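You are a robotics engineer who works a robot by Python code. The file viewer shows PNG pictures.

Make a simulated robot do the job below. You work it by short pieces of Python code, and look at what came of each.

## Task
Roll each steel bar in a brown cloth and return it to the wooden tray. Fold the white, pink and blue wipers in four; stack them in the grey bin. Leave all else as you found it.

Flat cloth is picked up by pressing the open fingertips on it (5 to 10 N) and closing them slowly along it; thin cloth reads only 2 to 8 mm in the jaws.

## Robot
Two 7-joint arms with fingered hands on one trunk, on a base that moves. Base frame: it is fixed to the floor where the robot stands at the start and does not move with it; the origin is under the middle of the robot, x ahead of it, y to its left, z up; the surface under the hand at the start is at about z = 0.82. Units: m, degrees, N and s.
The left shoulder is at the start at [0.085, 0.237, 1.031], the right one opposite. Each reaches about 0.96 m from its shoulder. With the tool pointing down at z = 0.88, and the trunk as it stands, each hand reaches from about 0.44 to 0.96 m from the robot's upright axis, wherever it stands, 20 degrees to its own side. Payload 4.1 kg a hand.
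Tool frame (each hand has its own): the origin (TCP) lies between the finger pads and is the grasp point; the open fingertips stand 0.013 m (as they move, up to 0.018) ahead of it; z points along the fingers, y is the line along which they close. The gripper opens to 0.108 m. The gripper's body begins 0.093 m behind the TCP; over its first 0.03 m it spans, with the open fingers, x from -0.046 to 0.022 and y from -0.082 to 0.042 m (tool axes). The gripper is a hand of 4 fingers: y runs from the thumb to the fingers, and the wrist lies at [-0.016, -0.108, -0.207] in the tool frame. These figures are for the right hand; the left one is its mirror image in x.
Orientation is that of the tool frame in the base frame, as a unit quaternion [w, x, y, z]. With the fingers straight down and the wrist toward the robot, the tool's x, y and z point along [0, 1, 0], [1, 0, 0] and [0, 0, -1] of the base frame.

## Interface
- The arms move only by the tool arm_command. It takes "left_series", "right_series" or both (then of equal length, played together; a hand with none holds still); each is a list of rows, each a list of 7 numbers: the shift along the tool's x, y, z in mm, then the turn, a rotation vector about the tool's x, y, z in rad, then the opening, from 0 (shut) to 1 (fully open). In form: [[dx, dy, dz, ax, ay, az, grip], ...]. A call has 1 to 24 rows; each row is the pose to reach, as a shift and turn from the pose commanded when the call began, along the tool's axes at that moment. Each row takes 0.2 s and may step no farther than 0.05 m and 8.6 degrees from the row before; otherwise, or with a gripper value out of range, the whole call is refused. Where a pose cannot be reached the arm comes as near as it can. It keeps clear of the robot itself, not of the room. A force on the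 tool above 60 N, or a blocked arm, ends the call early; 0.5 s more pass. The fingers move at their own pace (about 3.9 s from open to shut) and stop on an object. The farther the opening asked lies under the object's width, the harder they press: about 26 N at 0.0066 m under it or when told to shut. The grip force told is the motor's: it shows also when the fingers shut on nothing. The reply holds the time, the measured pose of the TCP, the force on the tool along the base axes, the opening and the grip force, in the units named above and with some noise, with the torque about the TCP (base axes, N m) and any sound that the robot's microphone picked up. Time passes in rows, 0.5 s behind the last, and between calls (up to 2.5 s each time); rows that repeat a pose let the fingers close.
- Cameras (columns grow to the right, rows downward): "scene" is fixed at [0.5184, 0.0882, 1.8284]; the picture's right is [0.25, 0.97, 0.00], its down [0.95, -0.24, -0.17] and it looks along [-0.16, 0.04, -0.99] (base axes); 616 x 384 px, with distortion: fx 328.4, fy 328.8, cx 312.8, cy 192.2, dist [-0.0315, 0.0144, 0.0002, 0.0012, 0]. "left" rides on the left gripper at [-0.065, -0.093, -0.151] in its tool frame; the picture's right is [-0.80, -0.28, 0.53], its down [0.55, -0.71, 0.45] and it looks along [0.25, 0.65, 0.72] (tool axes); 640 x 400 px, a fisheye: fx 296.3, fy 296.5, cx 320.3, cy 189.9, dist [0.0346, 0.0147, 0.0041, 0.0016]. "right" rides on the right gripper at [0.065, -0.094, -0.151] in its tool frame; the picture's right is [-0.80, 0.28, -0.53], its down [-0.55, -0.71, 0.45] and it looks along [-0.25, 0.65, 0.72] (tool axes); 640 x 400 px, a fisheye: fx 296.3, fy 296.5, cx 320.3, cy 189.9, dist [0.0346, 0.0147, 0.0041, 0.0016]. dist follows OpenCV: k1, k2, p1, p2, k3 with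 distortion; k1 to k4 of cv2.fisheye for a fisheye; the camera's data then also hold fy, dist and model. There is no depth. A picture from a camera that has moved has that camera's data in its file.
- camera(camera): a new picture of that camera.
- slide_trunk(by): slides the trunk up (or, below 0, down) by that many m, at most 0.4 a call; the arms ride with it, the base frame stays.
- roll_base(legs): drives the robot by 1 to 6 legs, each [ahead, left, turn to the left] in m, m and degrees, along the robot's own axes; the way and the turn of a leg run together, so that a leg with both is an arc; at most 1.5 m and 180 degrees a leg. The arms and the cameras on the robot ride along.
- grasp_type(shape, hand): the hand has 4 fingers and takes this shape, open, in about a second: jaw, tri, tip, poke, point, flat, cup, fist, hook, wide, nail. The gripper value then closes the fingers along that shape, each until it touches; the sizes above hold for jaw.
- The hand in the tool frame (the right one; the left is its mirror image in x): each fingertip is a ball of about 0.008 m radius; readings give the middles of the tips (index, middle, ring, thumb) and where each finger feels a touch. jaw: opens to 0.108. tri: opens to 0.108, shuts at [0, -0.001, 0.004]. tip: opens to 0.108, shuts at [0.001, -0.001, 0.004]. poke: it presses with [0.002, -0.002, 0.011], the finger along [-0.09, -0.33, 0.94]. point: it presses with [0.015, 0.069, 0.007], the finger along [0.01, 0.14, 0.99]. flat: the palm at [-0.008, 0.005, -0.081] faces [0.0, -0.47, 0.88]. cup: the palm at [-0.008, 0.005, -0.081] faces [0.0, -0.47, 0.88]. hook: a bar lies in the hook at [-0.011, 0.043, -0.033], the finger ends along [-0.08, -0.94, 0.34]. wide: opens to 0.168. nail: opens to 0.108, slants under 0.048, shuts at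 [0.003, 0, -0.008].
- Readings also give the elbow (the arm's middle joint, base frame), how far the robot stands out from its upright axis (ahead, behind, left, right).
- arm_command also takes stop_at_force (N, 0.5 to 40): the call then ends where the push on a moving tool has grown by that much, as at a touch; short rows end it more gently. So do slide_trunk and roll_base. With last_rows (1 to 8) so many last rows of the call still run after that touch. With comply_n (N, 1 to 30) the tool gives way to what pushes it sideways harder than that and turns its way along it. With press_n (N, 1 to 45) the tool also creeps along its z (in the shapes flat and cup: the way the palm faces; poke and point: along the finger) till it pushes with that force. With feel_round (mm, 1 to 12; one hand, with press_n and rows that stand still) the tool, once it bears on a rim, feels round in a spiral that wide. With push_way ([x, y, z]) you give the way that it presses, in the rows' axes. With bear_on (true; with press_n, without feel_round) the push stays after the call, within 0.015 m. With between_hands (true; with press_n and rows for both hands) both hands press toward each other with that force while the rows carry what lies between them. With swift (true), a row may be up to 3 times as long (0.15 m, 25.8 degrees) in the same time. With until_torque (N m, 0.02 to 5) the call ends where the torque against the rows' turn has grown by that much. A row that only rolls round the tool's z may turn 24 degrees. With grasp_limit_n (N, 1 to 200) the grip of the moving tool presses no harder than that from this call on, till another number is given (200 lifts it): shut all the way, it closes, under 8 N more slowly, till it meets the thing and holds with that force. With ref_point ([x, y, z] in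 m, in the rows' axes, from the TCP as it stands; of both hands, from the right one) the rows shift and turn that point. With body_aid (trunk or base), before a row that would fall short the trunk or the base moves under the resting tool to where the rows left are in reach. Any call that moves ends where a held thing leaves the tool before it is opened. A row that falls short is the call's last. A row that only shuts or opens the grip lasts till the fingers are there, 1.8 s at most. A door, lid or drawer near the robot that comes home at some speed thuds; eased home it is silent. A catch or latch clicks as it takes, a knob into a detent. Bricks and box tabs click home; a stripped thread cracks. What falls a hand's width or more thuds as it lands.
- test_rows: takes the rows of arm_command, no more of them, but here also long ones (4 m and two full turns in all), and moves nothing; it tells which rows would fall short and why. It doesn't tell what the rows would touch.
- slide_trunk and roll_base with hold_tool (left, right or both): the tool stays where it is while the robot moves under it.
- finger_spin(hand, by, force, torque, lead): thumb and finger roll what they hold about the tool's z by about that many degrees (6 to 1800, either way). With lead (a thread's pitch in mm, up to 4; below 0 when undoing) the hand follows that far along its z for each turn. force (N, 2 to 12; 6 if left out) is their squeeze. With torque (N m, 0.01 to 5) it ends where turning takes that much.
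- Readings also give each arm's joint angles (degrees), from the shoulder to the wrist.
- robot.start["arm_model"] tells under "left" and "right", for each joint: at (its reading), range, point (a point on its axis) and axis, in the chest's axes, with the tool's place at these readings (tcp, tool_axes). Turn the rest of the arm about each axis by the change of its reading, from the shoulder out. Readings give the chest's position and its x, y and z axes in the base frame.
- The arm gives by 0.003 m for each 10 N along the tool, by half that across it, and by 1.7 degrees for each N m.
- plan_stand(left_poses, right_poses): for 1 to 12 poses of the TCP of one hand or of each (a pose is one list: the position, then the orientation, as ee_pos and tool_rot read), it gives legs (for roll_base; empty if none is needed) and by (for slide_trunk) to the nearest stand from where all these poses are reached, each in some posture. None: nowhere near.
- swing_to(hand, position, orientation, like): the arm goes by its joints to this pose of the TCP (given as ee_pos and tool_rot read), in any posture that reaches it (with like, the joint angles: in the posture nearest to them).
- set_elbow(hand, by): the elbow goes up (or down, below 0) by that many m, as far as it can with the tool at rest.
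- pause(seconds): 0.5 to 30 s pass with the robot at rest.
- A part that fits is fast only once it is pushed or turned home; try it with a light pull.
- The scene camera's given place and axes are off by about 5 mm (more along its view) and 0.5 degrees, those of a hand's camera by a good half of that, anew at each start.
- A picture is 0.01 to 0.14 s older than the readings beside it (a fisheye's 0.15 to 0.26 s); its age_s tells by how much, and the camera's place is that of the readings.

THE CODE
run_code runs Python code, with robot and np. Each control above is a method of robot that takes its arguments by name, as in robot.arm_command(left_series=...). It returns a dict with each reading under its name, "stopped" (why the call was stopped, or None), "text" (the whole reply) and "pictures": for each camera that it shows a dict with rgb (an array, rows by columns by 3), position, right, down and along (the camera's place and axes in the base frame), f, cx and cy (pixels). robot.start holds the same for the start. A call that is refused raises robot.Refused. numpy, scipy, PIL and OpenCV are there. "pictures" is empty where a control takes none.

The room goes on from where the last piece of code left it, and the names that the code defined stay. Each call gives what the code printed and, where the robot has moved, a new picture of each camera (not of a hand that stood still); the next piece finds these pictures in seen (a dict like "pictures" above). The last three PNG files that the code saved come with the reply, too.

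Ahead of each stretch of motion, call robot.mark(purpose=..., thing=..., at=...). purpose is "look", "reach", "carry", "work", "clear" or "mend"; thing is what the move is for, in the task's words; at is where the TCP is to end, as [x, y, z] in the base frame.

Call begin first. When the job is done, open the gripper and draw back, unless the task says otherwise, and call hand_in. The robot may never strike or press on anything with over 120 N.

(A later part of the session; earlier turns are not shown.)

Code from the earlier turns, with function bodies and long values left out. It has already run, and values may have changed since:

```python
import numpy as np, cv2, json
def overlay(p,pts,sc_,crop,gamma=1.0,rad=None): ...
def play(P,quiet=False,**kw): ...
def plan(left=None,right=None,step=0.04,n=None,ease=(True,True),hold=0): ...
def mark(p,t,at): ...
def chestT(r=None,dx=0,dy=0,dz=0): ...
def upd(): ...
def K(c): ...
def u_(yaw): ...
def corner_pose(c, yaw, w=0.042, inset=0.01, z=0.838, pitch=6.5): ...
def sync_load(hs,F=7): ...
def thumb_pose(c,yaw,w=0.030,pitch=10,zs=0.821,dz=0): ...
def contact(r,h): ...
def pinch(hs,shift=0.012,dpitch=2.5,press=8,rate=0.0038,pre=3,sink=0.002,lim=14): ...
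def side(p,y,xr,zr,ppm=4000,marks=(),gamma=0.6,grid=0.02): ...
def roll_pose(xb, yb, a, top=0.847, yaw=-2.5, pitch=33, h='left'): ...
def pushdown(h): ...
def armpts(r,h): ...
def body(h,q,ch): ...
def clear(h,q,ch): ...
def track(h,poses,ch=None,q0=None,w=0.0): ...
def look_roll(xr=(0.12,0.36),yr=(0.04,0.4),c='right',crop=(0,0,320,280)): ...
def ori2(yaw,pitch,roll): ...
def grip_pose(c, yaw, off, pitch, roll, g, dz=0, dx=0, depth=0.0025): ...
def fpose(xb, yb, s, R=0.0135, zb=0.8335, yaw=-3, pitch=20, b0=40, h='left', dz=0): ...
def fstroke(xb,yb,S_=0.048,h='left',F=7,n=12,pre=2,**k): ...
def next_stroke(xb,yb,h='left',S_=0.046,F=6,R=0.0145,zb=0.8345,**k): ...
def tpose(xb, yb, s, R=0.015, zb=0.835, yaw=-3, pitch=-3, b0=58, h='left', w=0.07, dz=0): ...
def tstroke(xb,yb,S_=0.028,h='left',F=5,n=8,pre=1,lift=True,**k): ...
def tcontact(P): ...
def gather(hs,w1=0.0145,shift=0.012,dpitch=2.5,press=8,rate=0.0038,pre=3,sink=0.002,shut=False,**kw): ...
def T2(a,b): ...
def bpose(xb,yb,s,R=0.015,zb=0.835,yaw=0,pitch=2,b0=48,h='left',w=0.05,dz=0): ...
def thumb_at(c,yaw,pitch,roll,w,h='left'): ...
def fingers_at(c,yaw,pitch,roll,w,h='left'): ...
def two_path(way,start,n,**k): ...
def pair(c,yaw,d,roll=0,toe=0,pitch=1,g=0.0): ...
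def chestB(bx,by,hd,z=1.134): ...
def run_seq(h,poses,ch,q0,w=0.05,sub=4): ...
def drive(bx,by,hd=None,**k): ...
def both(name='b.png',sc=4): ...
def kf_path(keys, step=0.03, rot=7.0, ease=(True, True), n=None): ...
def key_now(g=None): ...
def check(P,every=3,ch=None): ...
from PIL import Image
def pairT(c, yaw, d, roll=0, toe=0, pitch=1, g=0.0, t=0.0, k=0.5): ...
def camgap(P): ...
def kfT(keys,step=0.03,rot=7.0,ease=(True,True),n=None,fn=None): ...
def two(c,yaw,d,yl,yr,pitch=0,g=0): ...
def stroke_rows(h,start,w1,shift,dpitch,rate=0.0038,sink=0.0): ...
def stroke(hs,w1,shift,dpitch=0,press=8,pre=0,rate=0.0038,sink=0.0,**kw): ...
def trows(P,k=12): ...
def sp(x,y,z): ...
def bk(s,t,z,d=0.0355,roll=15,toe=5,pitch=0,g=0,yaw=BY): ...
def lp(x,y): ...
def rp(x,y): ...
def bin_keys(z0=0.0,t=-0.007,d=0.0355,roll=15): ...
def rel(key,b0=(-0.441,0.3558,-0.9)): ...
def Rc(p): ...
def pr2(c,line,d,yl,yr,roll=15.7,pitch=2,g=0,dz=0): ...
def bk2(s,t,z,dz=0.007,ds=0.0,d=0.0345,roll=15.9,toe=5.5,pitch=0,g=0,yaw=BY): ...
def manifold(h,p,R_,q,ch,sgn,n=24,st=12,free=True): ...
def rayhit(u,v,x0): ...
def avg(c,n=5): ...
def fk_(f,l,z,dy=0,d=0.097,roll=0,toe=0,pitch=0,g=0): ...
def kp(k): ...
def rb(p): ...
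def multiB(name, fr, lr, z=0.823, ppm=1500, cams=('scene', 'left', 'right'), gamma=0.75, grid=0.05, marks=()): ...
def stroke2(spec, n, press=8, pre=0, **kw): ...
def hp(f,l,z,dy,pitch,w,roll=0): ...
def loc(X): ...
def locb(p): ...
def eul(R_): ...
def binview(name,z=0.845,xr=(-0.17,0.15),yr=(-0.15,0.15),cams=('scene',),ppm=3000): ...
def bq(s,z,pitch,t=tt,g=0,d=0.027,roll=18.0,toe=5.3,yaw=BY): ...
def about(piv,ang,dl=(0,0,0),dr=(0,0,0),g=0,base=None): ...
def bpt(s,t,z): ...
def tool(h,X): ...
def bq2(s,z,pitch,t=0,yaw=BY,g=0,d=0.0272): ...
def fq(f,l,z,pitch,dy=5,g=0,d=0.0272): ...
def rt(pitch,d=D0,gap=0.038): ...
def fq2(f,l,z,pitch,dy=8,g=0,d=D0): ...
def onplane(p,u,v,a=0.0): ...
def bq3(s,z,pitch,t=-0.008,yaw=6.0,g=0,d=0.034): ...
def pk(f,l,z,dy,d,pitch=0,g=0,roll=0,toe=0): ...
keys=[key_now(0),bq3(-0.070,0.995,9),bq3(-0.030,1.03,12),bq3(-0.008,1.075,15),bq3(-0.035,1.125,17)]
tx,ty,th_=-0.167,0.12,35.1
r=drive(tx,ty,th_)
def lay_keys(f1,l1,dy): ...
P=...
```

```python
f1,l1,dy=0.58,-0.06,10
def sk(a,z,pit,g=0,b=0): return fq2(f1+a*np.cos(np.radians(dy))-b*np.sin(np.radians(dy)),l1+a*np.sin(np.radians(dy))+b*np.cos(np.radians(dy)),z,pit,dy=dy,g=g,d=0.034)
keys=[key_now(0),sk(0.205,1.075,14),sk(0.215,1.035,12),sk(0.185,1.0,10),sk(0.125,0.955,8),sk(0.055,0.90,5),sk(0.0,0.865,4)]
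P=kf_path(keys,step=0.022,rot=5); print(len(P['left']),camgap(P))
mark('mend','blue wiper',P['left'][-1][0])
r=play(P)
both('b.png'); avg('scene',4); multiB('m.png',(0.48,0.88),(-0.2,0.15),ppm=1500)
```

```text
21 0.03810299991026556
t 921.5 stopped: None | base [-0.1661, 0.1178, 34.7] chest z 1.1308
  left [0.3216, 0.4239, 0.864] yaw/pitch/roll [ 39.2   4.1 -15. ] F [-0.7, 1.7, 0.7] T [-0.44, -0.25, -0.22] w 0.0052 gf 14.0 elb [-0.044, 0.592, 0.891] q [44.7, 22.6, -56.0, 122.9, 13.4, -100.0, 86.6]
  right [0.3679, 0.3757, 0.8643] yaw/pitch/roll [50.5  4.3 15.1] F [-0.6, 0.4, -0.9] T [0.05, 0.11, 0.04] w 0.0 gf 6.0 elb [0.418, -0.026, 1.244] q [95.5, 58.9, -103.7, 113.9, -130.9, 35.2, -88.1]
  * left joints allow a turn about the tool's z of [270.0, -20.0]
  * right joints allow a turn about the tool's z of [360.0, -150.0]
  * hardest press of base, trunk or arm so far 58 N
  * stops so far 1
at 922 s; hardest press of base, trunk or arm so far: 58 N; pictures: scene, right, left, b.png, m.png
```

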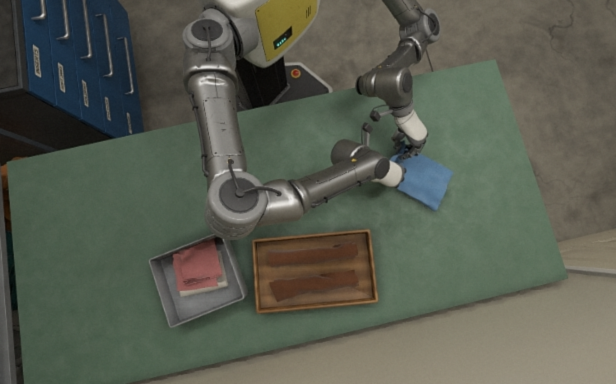

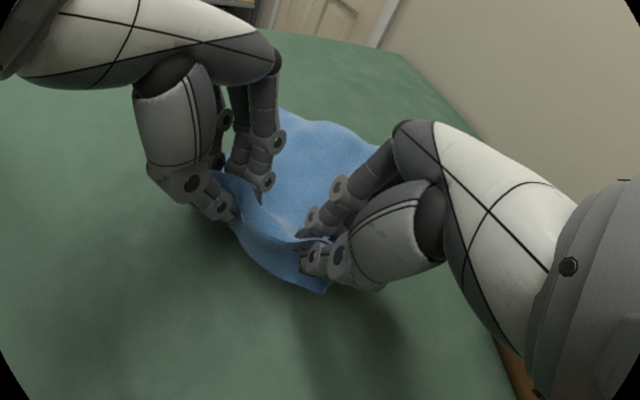

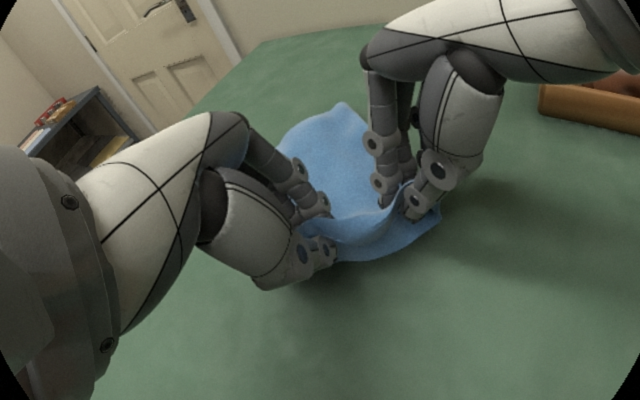

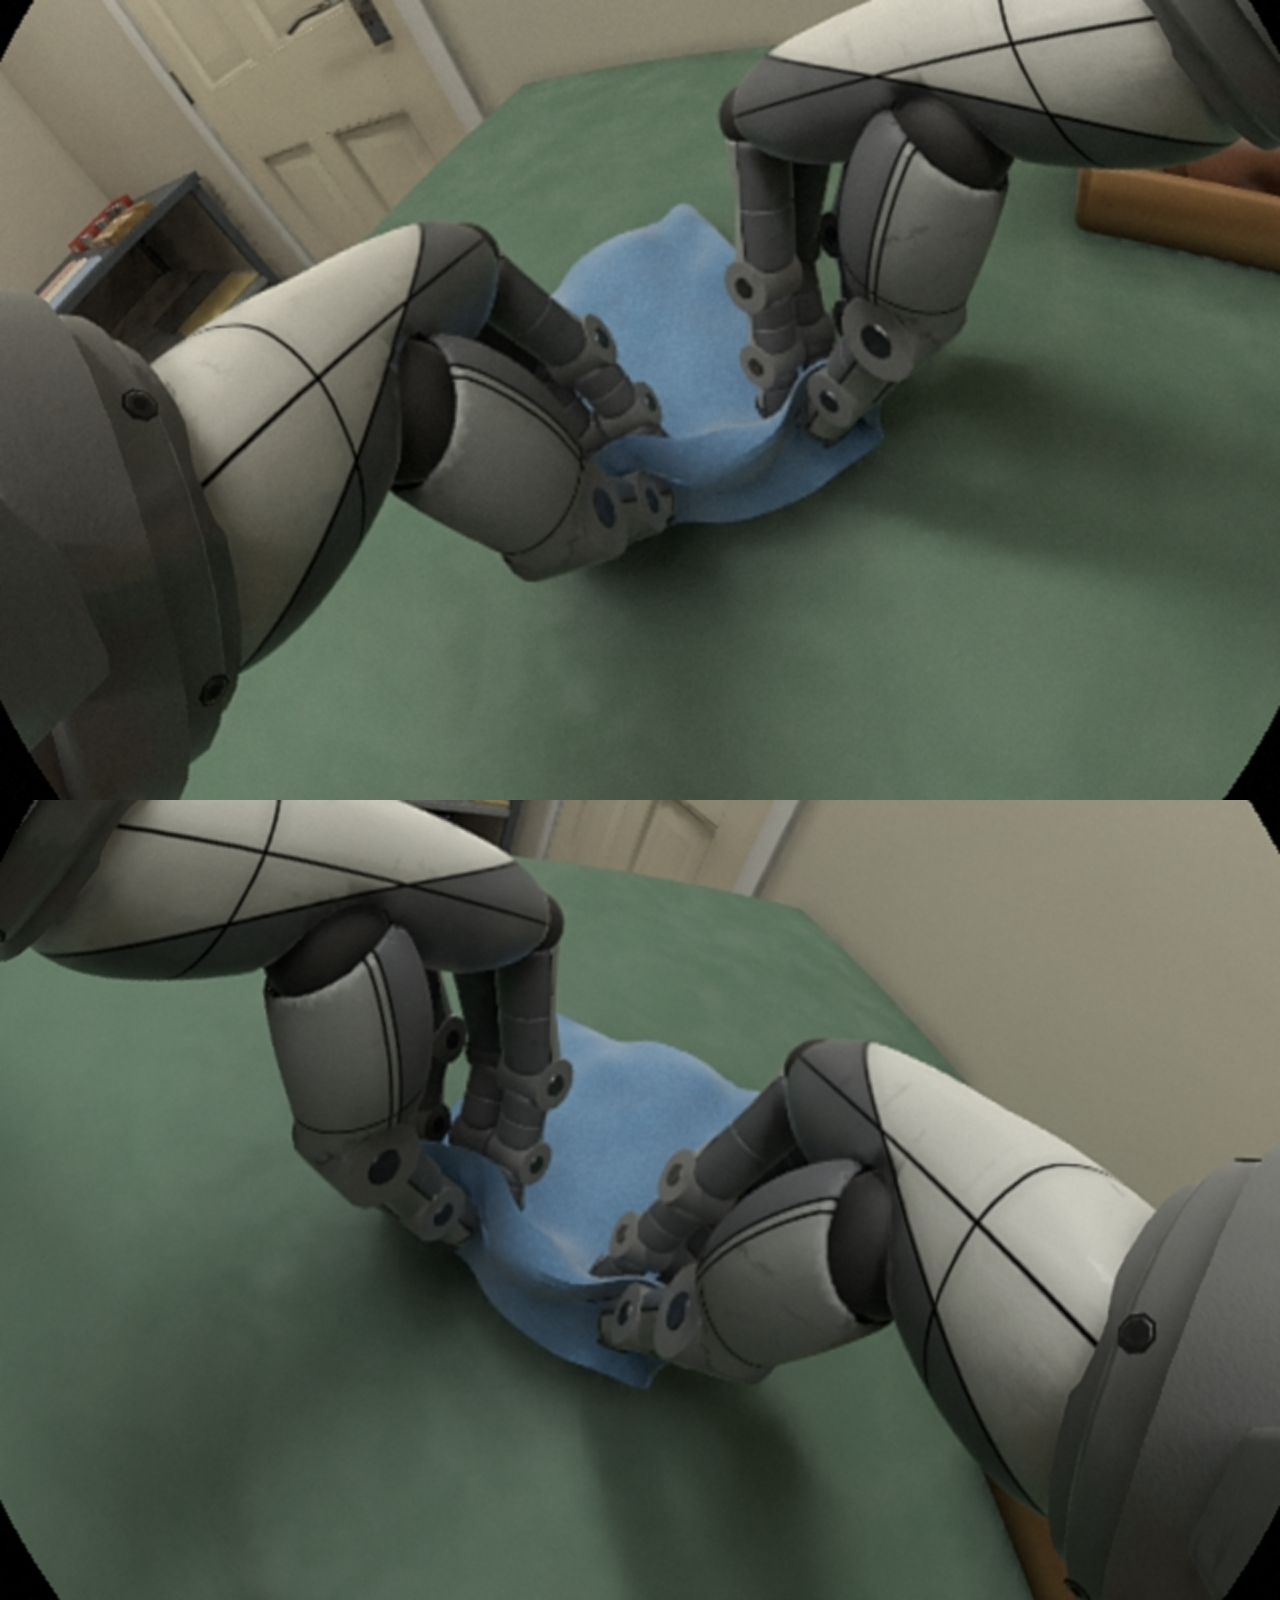

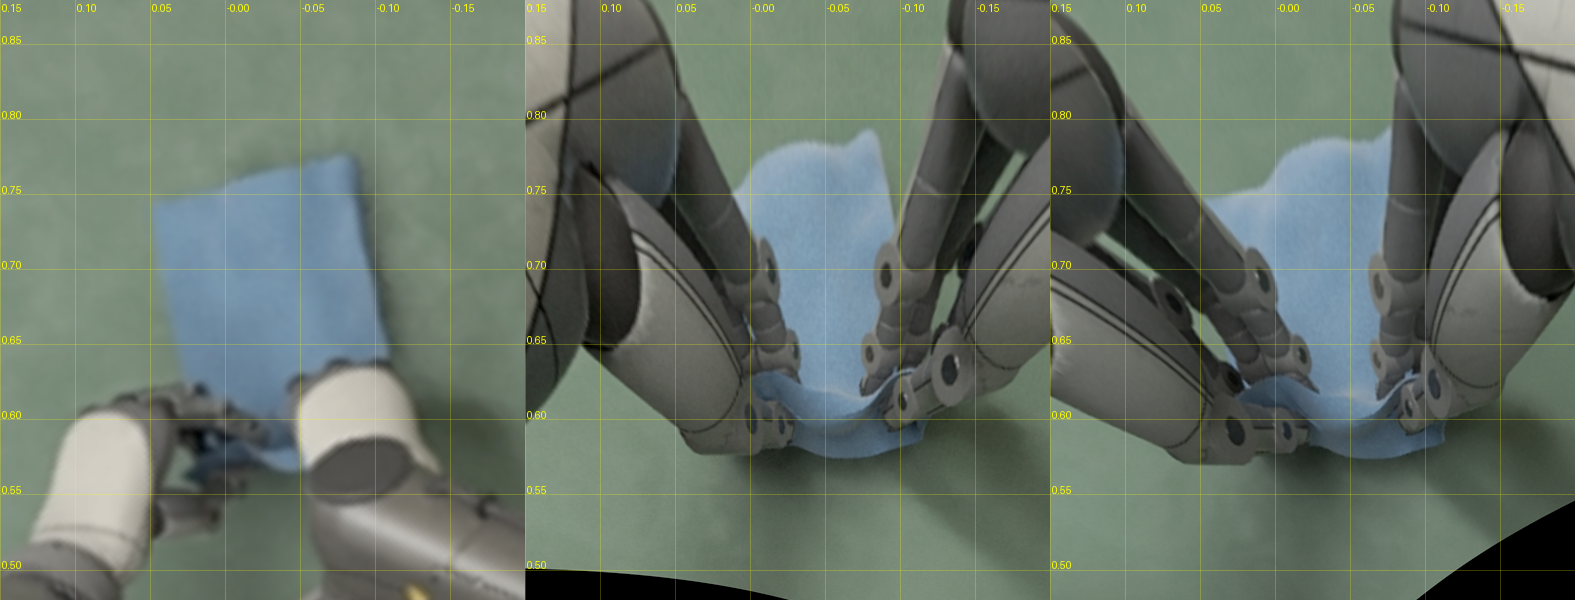

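```python
P=kf_path([key_now(0),sk(-0.004,0.85,3.5),sk(-0.004,0.8375,3.5)],step=0.01,rot=5)
mark('mend','blue wiper',P['left'][-1][0])
r=play(P,quiet=True)
r=stroke2({h:(0.0,0.062,-0.028,0,0) for h in ('left','right')},9,press=4,grasp_limit_n=200)
both('b.png'); avg('scene',4); multiB('m.png',(0.45,0.85),(-0.2,0.15),ppm=1500)
```

```text
t 925.3 stopped: None | base [-0.1661, 0.1178, 34.7] chest z 1.1309
  left [0.2976, 0.403, 0.8358] yaw/pitch/roll [ 39.2   3.6 -15.2] F [-0.9, 2.8, 4.5] T [-0.34, -0.3, -0.12] w 0.058 gf 0.1 elb [-0.064, 0.58, 0.868] q [40.3, 21.8, -59.4, 125.1, 8.5, -100.3, 88.0]
  right [0.3472, 0.3517, 0.8372] yaw/pitch/roll [50.4  3.7 15. ] F [-0.9, 0.1, 0.0] T [0.16, -0.14, 0.03] w 0.0506 gf 0.2 elb [0.423, -0.0399, 1.217] q [90.2, 60.1, -101.1, 119.1, -138.0, 39.5, -84.1]
  * left_touch [None, None, None, [0.01, -0.0375, 0.0123]]
  * left joints allow a turn about the tool's z of [90.0, -20.0]
  * right joints allow a turn about the tool's z of [320.0, -140.0]
  * hardest press of base, trunk or arm so far 58 N
  * stops so far 1
left [[0.581, -0.035, 0.835], [0.585, -0.016, 0.831], [0.579, 0.0, 0.831], [0.508, -0.031, 0.83]]
right [[0.586, -0.081, 0.838], [0.591, -0.1, 0.833], [0.596, -0.118, 0.832], [0.522, -0.111, 0.831]]
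at 926 s; hardest press of base, trunk or arm so far: 58 N; pictures: scene, right, left, b.png, m.png
```

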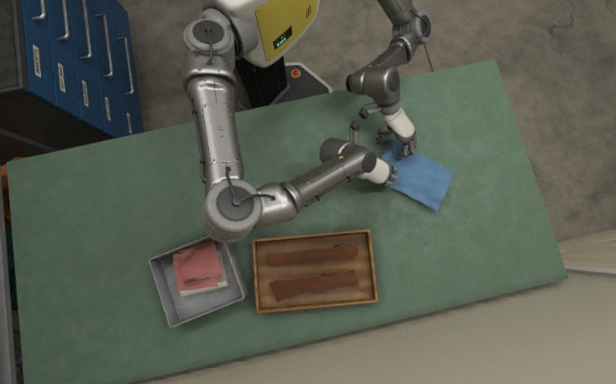

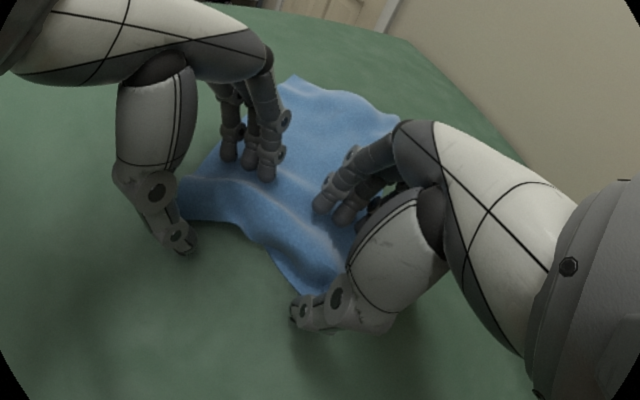

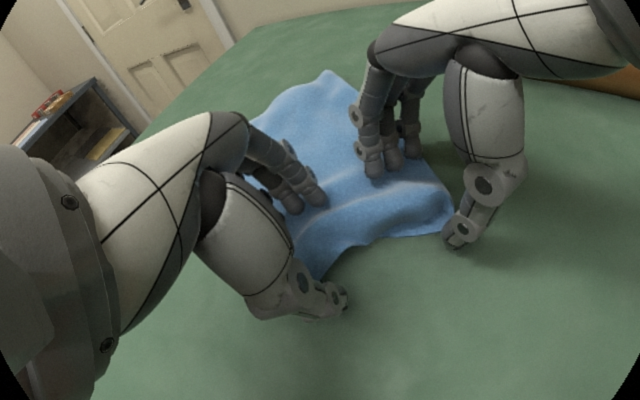

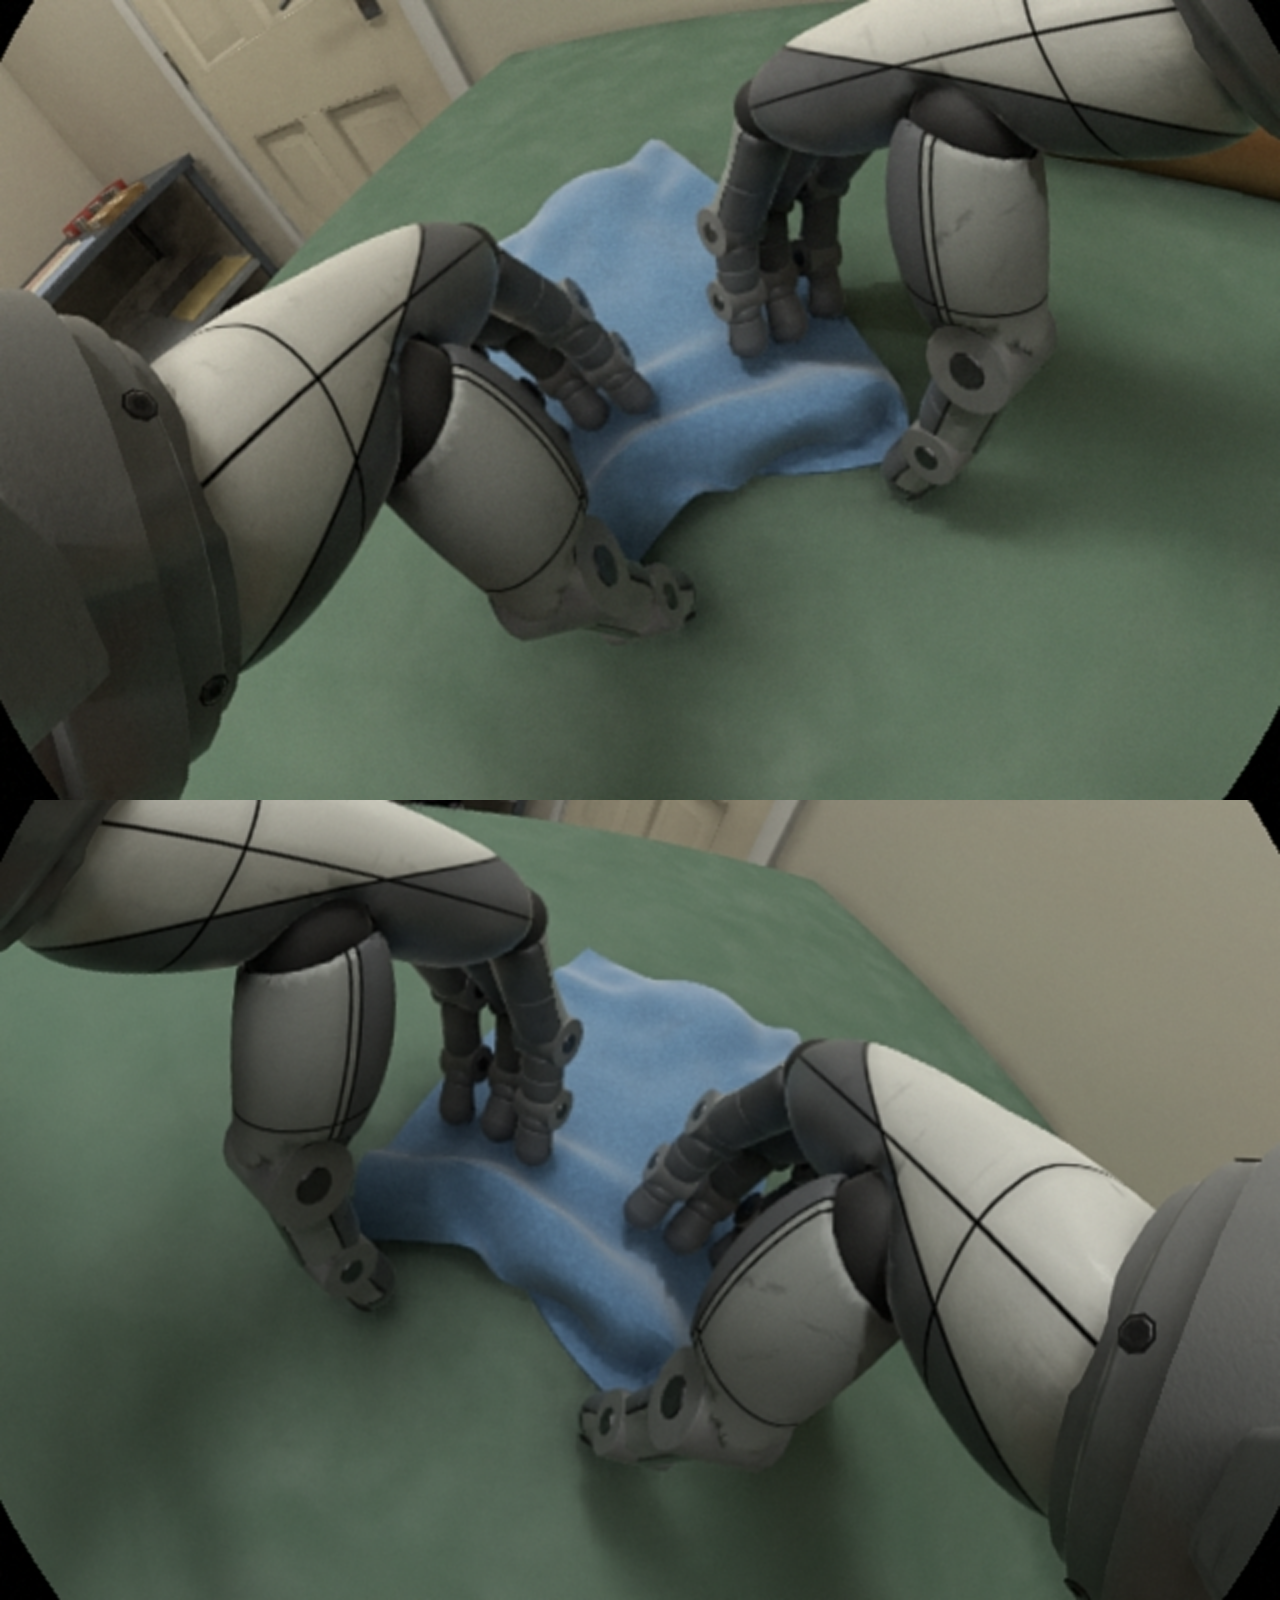

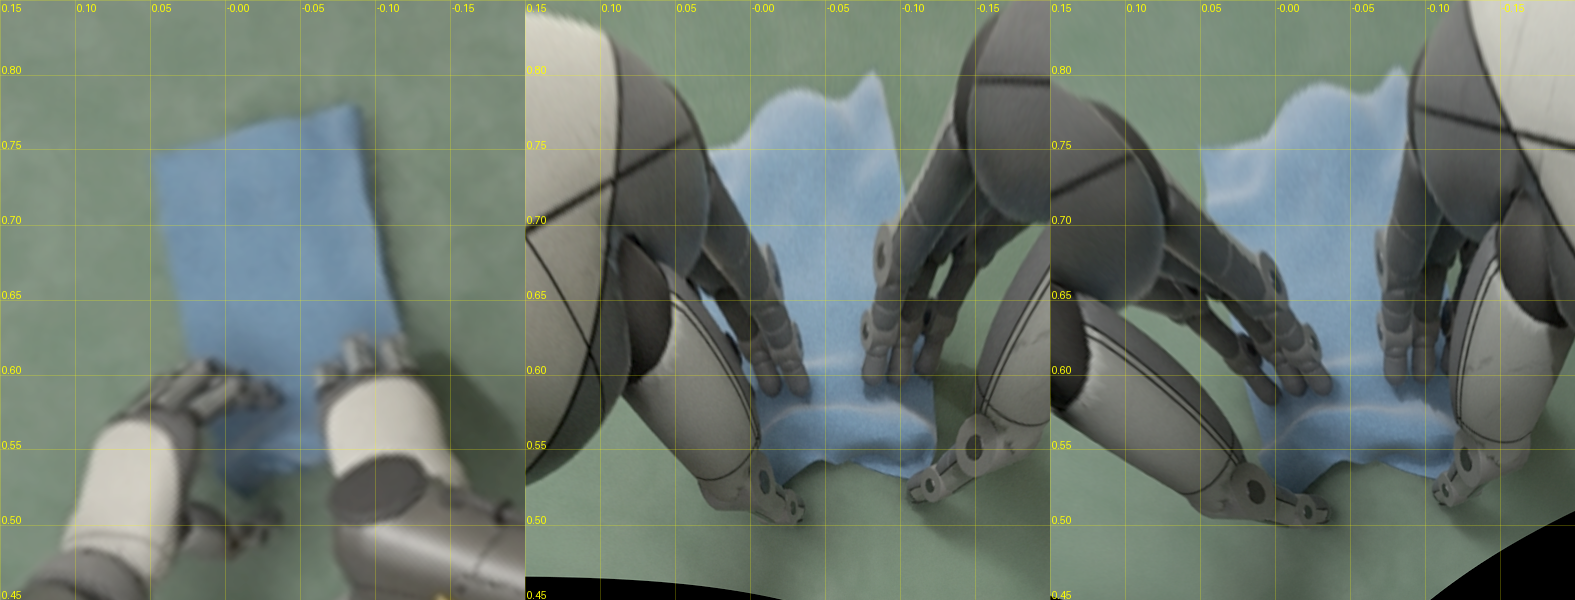

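```python
dyp=-79.3
EC=np.array([0.640,0.028])   # middle of the outer layer's free edge (ahead, left)
def ek(a,z,pitch=0,g=0,d=0.085,b=0,dy=None):
    # a: distance inward (toward the crease) from the free edge; b: along the edge
    dy=dyp if dy is None else dy
    u=np.array([np.cos(np.radians(dy)),np.sin(np.radians(dy))]); v=np.array([-u[1],u[0]]); c=EC+u*a+v*b
    return fk_(c[0],c[1],z,dy,d,0,0,pitch,g)
k0=key_now(0.55)
k1=list(k0); k1[2]=0.868; k1[4]=0.04
keys=[k0,k1,fk_(0.59,-0.03,0.90,-20,0.075,6,2,2,0.5),fk_(0.625,0.01,0.895,-58,0.085,1,0,1,0.45),ek(0.008,0.868,1,0.4)]
P=kf_path(keys,step=0.035,rot=7.5); print(len(P['left']),camgap(P)); check(P); trows(P)
mark('reach','blue wiper',P['left'][-1][0])
r=play(P)
print([clear(h,r[h+'_joint angles'],chestT()) for h in ('left','right')])
both('b.png'); avg('scene',4); multiB('m.png',(0.47,0.82),(-0.17,0.13),ppm=1800)
```

```text
16 0.040012498047485086
left err 0.0000 margin [(14, 3), (17, 3), (25, 3), (37, 3), (49, 7), (51, 5)] clear 0.06 [ 68.  36. -55.  81.  92. -64. -29.]
right err 0.0000 margin [(23, 3), (23, 3), (25, 5), (19, 5), (18, 5), (19, 5)] clear 0.175 [ 106.   16. -107.   77.  -82.   95.  -25.]
every row is in reach
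left fingertips at the last pose, as now bent (base frame): [[0.432, 0.527, 0.864], [0.444, 0.538, 0.865], [0.456, 0.551, 0.869], [0.385, 0.59, 0.864]]
right fingertips at the last pose, as now bent (base frame): [[0.324, 0.419, 0.866], [0.311, 0.404, 0.866], [0.298, 0.392, 0.87], [0.26, 0.463, 0.865]]
t 929.9 stopped: None | base [-0.1661, 0.1178, 34.7] chest z 1.1297
  left [0.4098, 0.56, 0.8679] yaw/pitch/roll [-44.7   0.7  -0.3] F [0.0, 2.7, 0.3] T [-0.48, -0.11, -0.14] w 0.0433 gf 0.0 elb [-0.001, 0.653, 1.025] q [64.0, 31.7, -46.1, 80.2, 84.8, -71.1, -28.8]
  right [0.2902, 0.439, 0.8691] yaw/pitch/roll [-44.6   1.2  -0.1] F [-0.8, -0.1, -1.4] T [0.09, -0.21, 0.07] w 0.0434 gf 0.1 elb [0.324, 0.2321, 1.219] q [102.3, 17.5, -100.5, 78.3, -87.4, 100.6, -24.1]
  * left joints allow a turn about the tool's z of [40.0, 0.0]
  * right joints allow a turn about the tool's z of [0.0, -130.0]
  * hardest press of base, trunk or arm so far 58 N
  * stops so far 1
[(0.141, 'table'), (0.176, 'table')]
at 930 s; hardest press of base, trunk or arm so far: 58 N; pictures: scene, right, left, b.png, m.png
```

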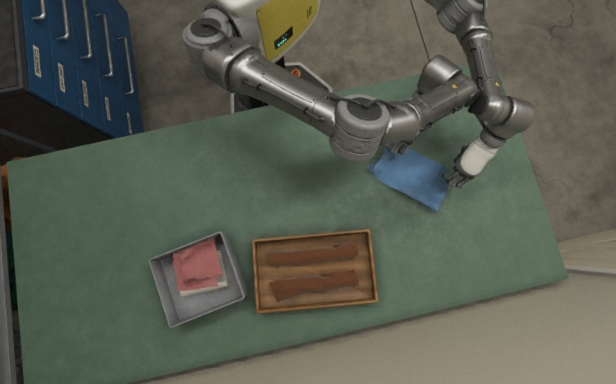

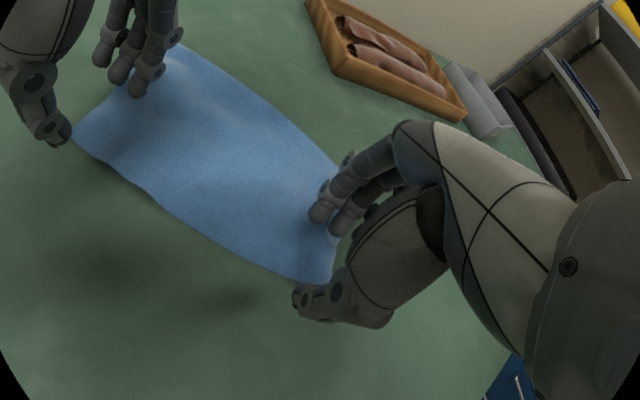

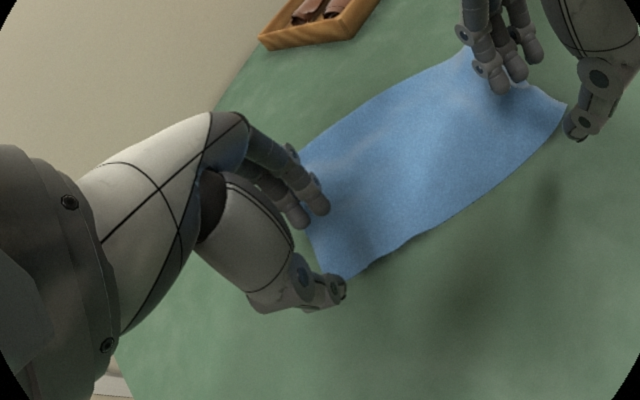

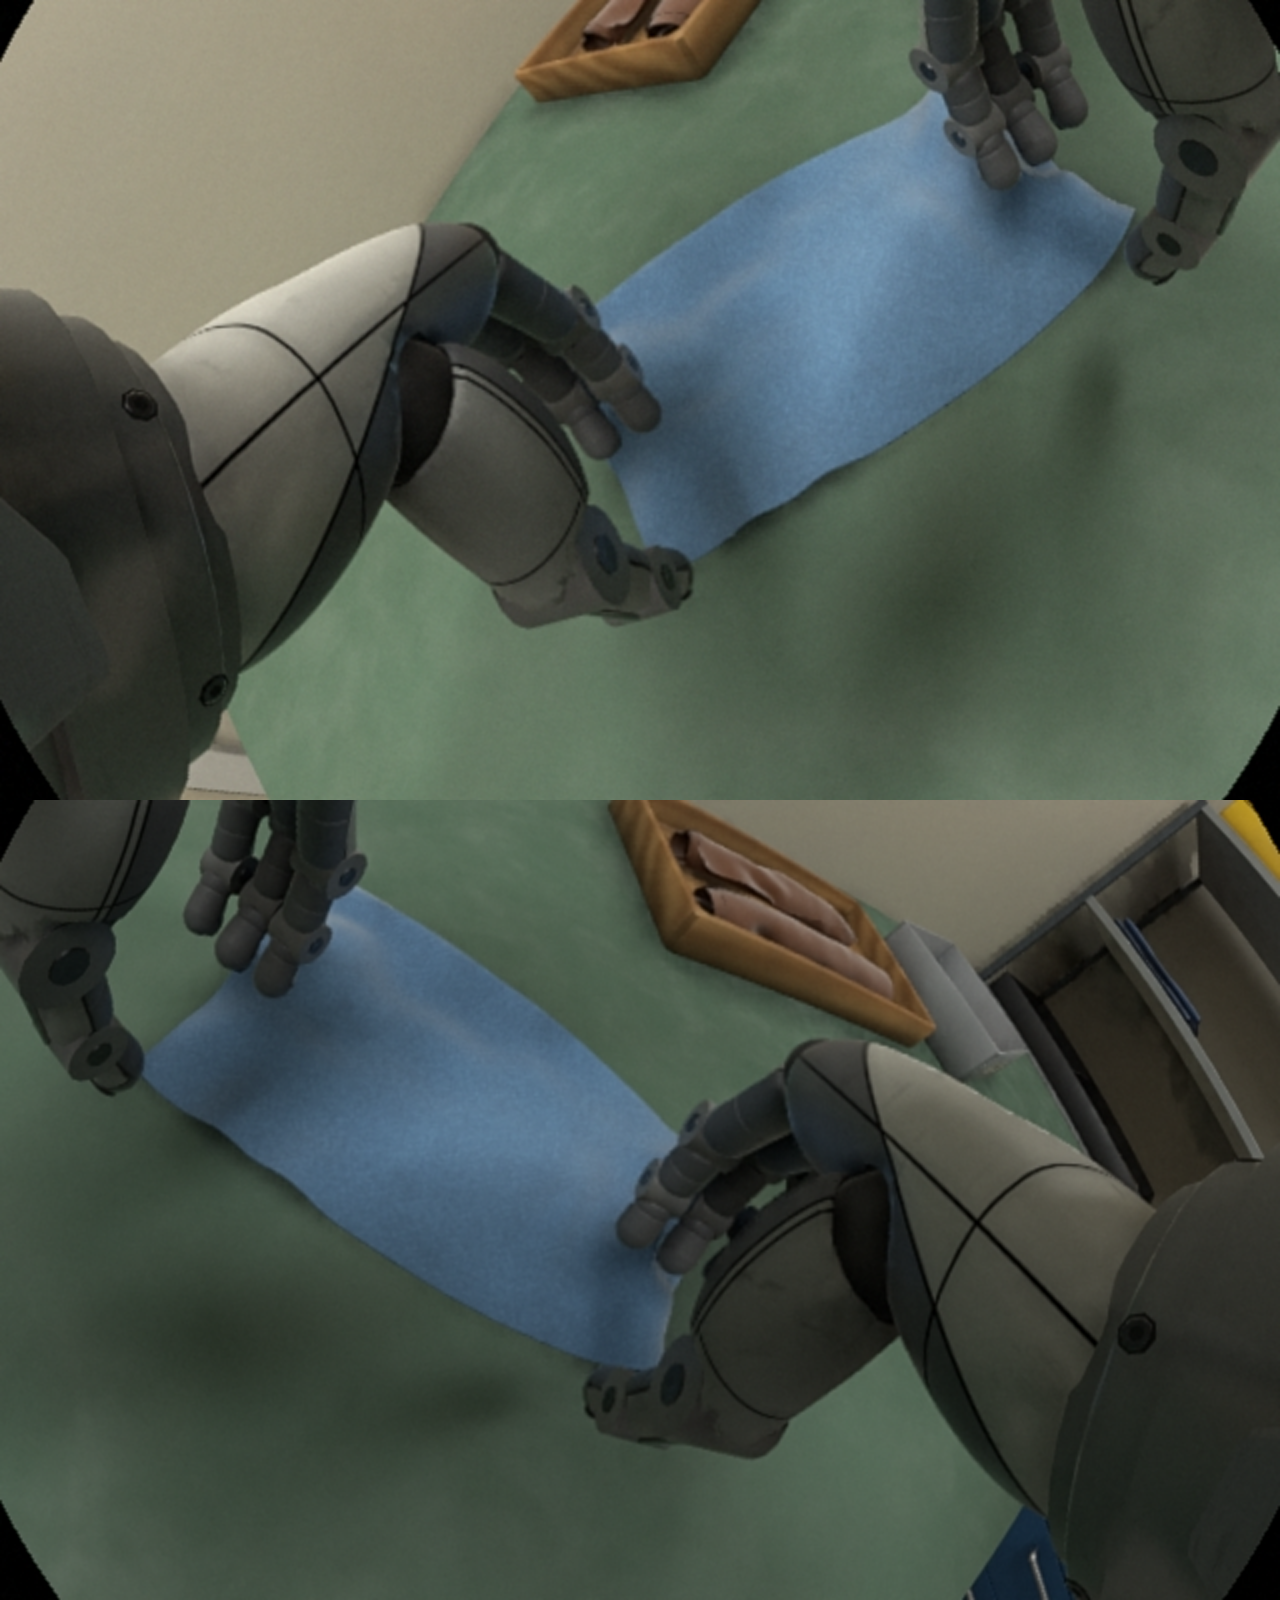

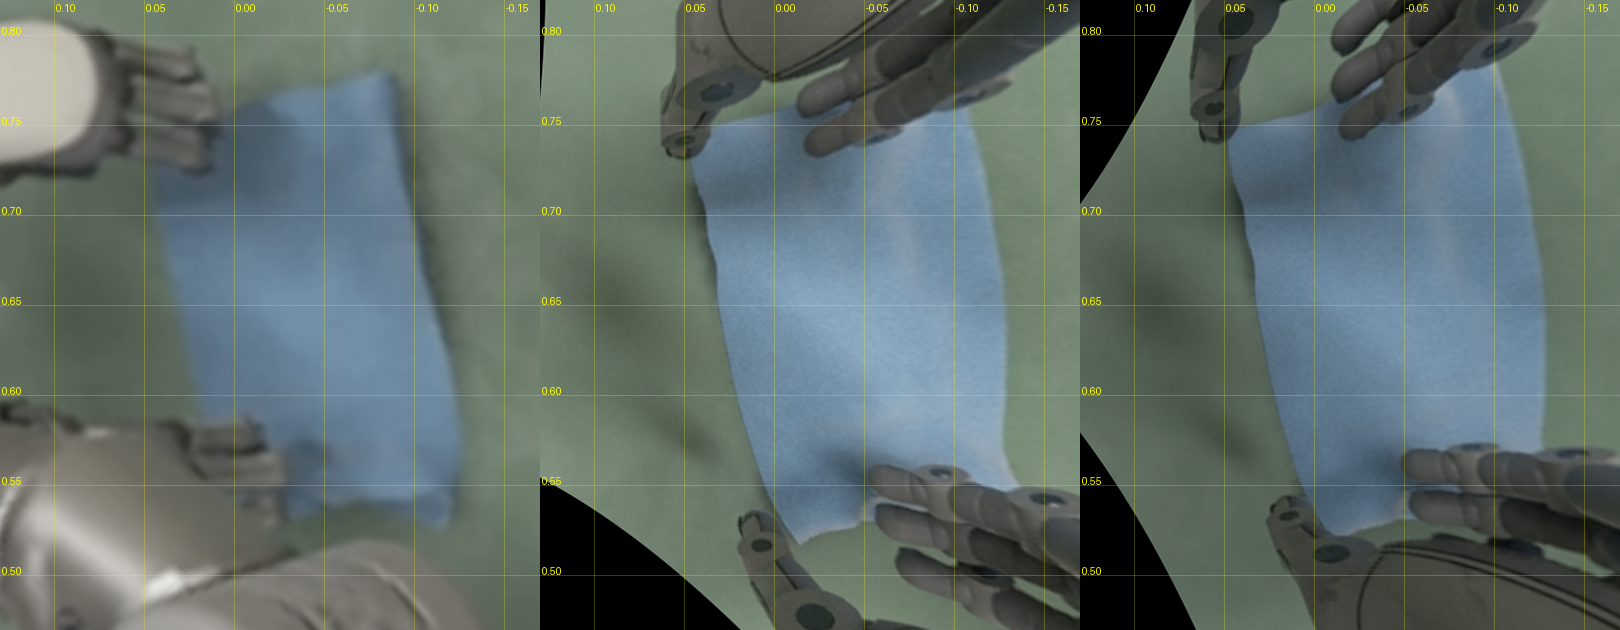

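```python
avg('left',5); avg('right',5); avg('scene',8)
a=overlay(K('left'),[],5,(420,10,600,150),0.8); b=overlay(K('right'),[],5,(240,170,420,310),0.8)
Image.fromarray(np.hstack([a,b])).save('z.png')
multiB('m.png',(0.49,0.80),(-0.15,0.08),ppm=3000,cams=('scene',))
```

```text
at 930 s; hardest press of base, trunk or arm so far: 58 N; pictures: z.png, m.png
```

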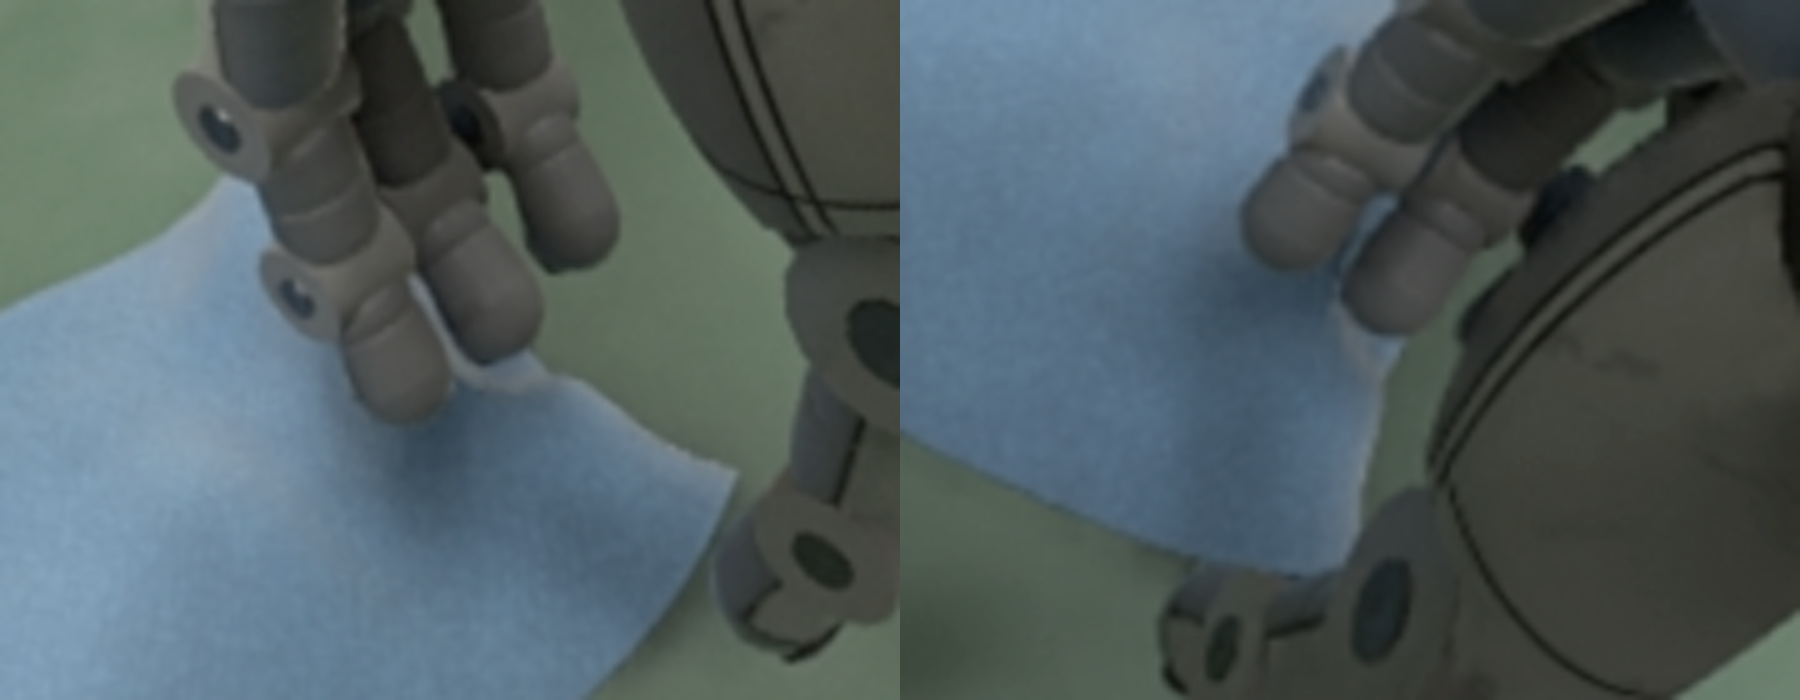

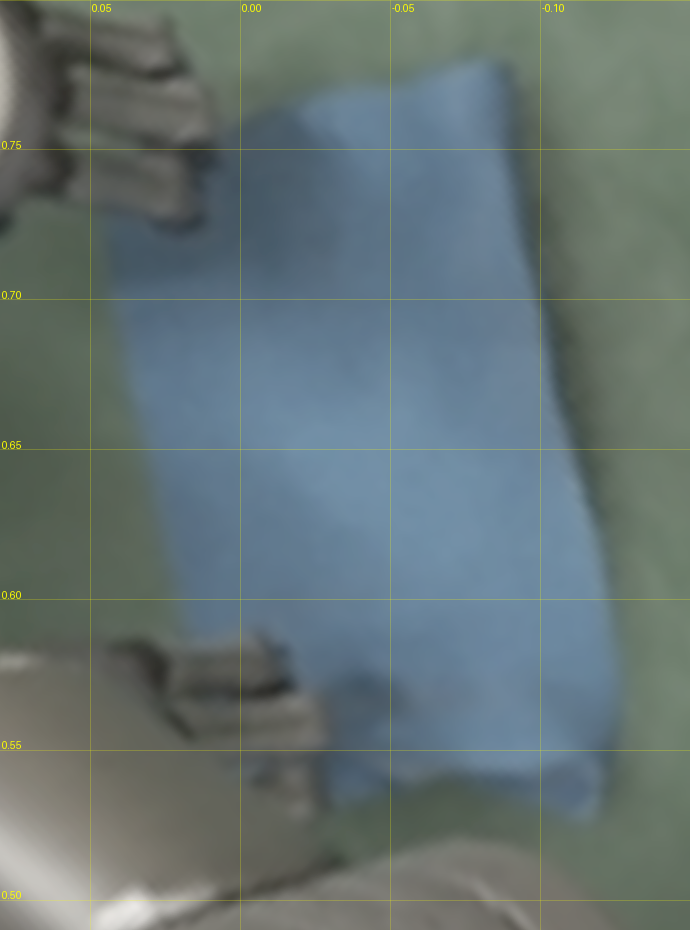

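```python
def edge_pose(h,e,dy,w,z,pitch=3,out=0.010):
    # thumb centre 'out' outside the edge point e=(f,l)
    u=np.array([np.cos(np.radians(dy)),np.sin(np.radians(dy))]); c=np.array(e)+u*(w/2+0.008-out)
    return hp(c[0],c[1],z,dy,pitch,w)
L=edge_pose('left',(0.724,0.043),-80,0.041,0.8365); Rr=edge_pose('right',(0.558,0.005),-76,0.039,0.8365)
P=plan(left=[(L[0]+[0,0,0.012],L[1],L[2]),L],right=[(Rr[0]+[0,0,0.012],Rr[1],Rr[2]),Rr],step=0.012); print(len(P['left']),camgap(P)); trows(P)
mark('reach','blue wiper',L[0])
r=play(P,quiet=True)
mark('work','blue wiper',L[0])
r=stroke2({'left':(0.041,0.018,-0.010,1,0.001),'right':(0.039,0.018,-0.009,1,0.001)},7,press=8,pre=4)
both('b.png'); avg('scene',4); multiB('m.png',(0.47,0.82),(-0.17,0.13),ppm=1800)
```

```text
5 0.04149260141231855
every row is in reach
left fingertips at the last pose, as now bent (base frame): [[0.432, 0.525, 0.834], [0.445, 0.538, 0.834], [0.458, 0.549, 0.838], [0.398, 0.574, 0.832]]
right fingertips at the last pose, as now bent (base frame): [[0.331, 0.416, 0.835], [0.318, 0.401, 0.835], [0.307, 0.387, 0.839], [0.279, 0.446, 0.833]]
t 934.1 stopped: None | base [-0.1661, 0.1178, 34.7] chest z 1.1298
  left [0.4116, 0.5572, 0.8319] yaw/pitch/roll [-45.3   3.9   0.1] F [0.5, -1.0, 10.4] T [0.01, -0.16, 0.04] w 0.0149 gf 1.0 elb [-0.008, 0.646, 1.0] q [60.4, 30.4, -45.5, 78.4, 84.4, -67.3, -33.5]
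  right [0.2972, 0.4327, 0.8342] yaw/pitch/roll [-41.3   4.4  -0.1] F [0.1, -2.4, 12.8] T [0.17, -0.21, 0.06] w 0.0173 gf 0.2 elb [0.32, 0.242, 1.198] q [100.1, 15.0, -103.5, 77.2, -91.3, 99.3, -25.4]
  * left_touch [None, None, None, [-0.0052, -0.0102, 0.0112]]
  * left joints allow a turn about the tool's z of [40.0, 0.0]
  * right joints allow a turn about the tool's z of [0.0, -230.0]
  * hardest press of base, trunk or arm so far 58 N
  * stops so far 1
left [[0.719, 0.018, 0.83], [0.737, 0.019, 0.829], [0.753, 0.026, 0.832], [0.723, 0.04, 0.83]]
right [[0.573, -0.019, 0.831], [0.555, -0.025, 0.831], [0.538, -0.027, 0.836], [0.557, 0.008, 0.831]]
at 934 s; hardest press of base, trunk or arm so far: 58 N; pictures: scene, right, left, b.png, m.png
```

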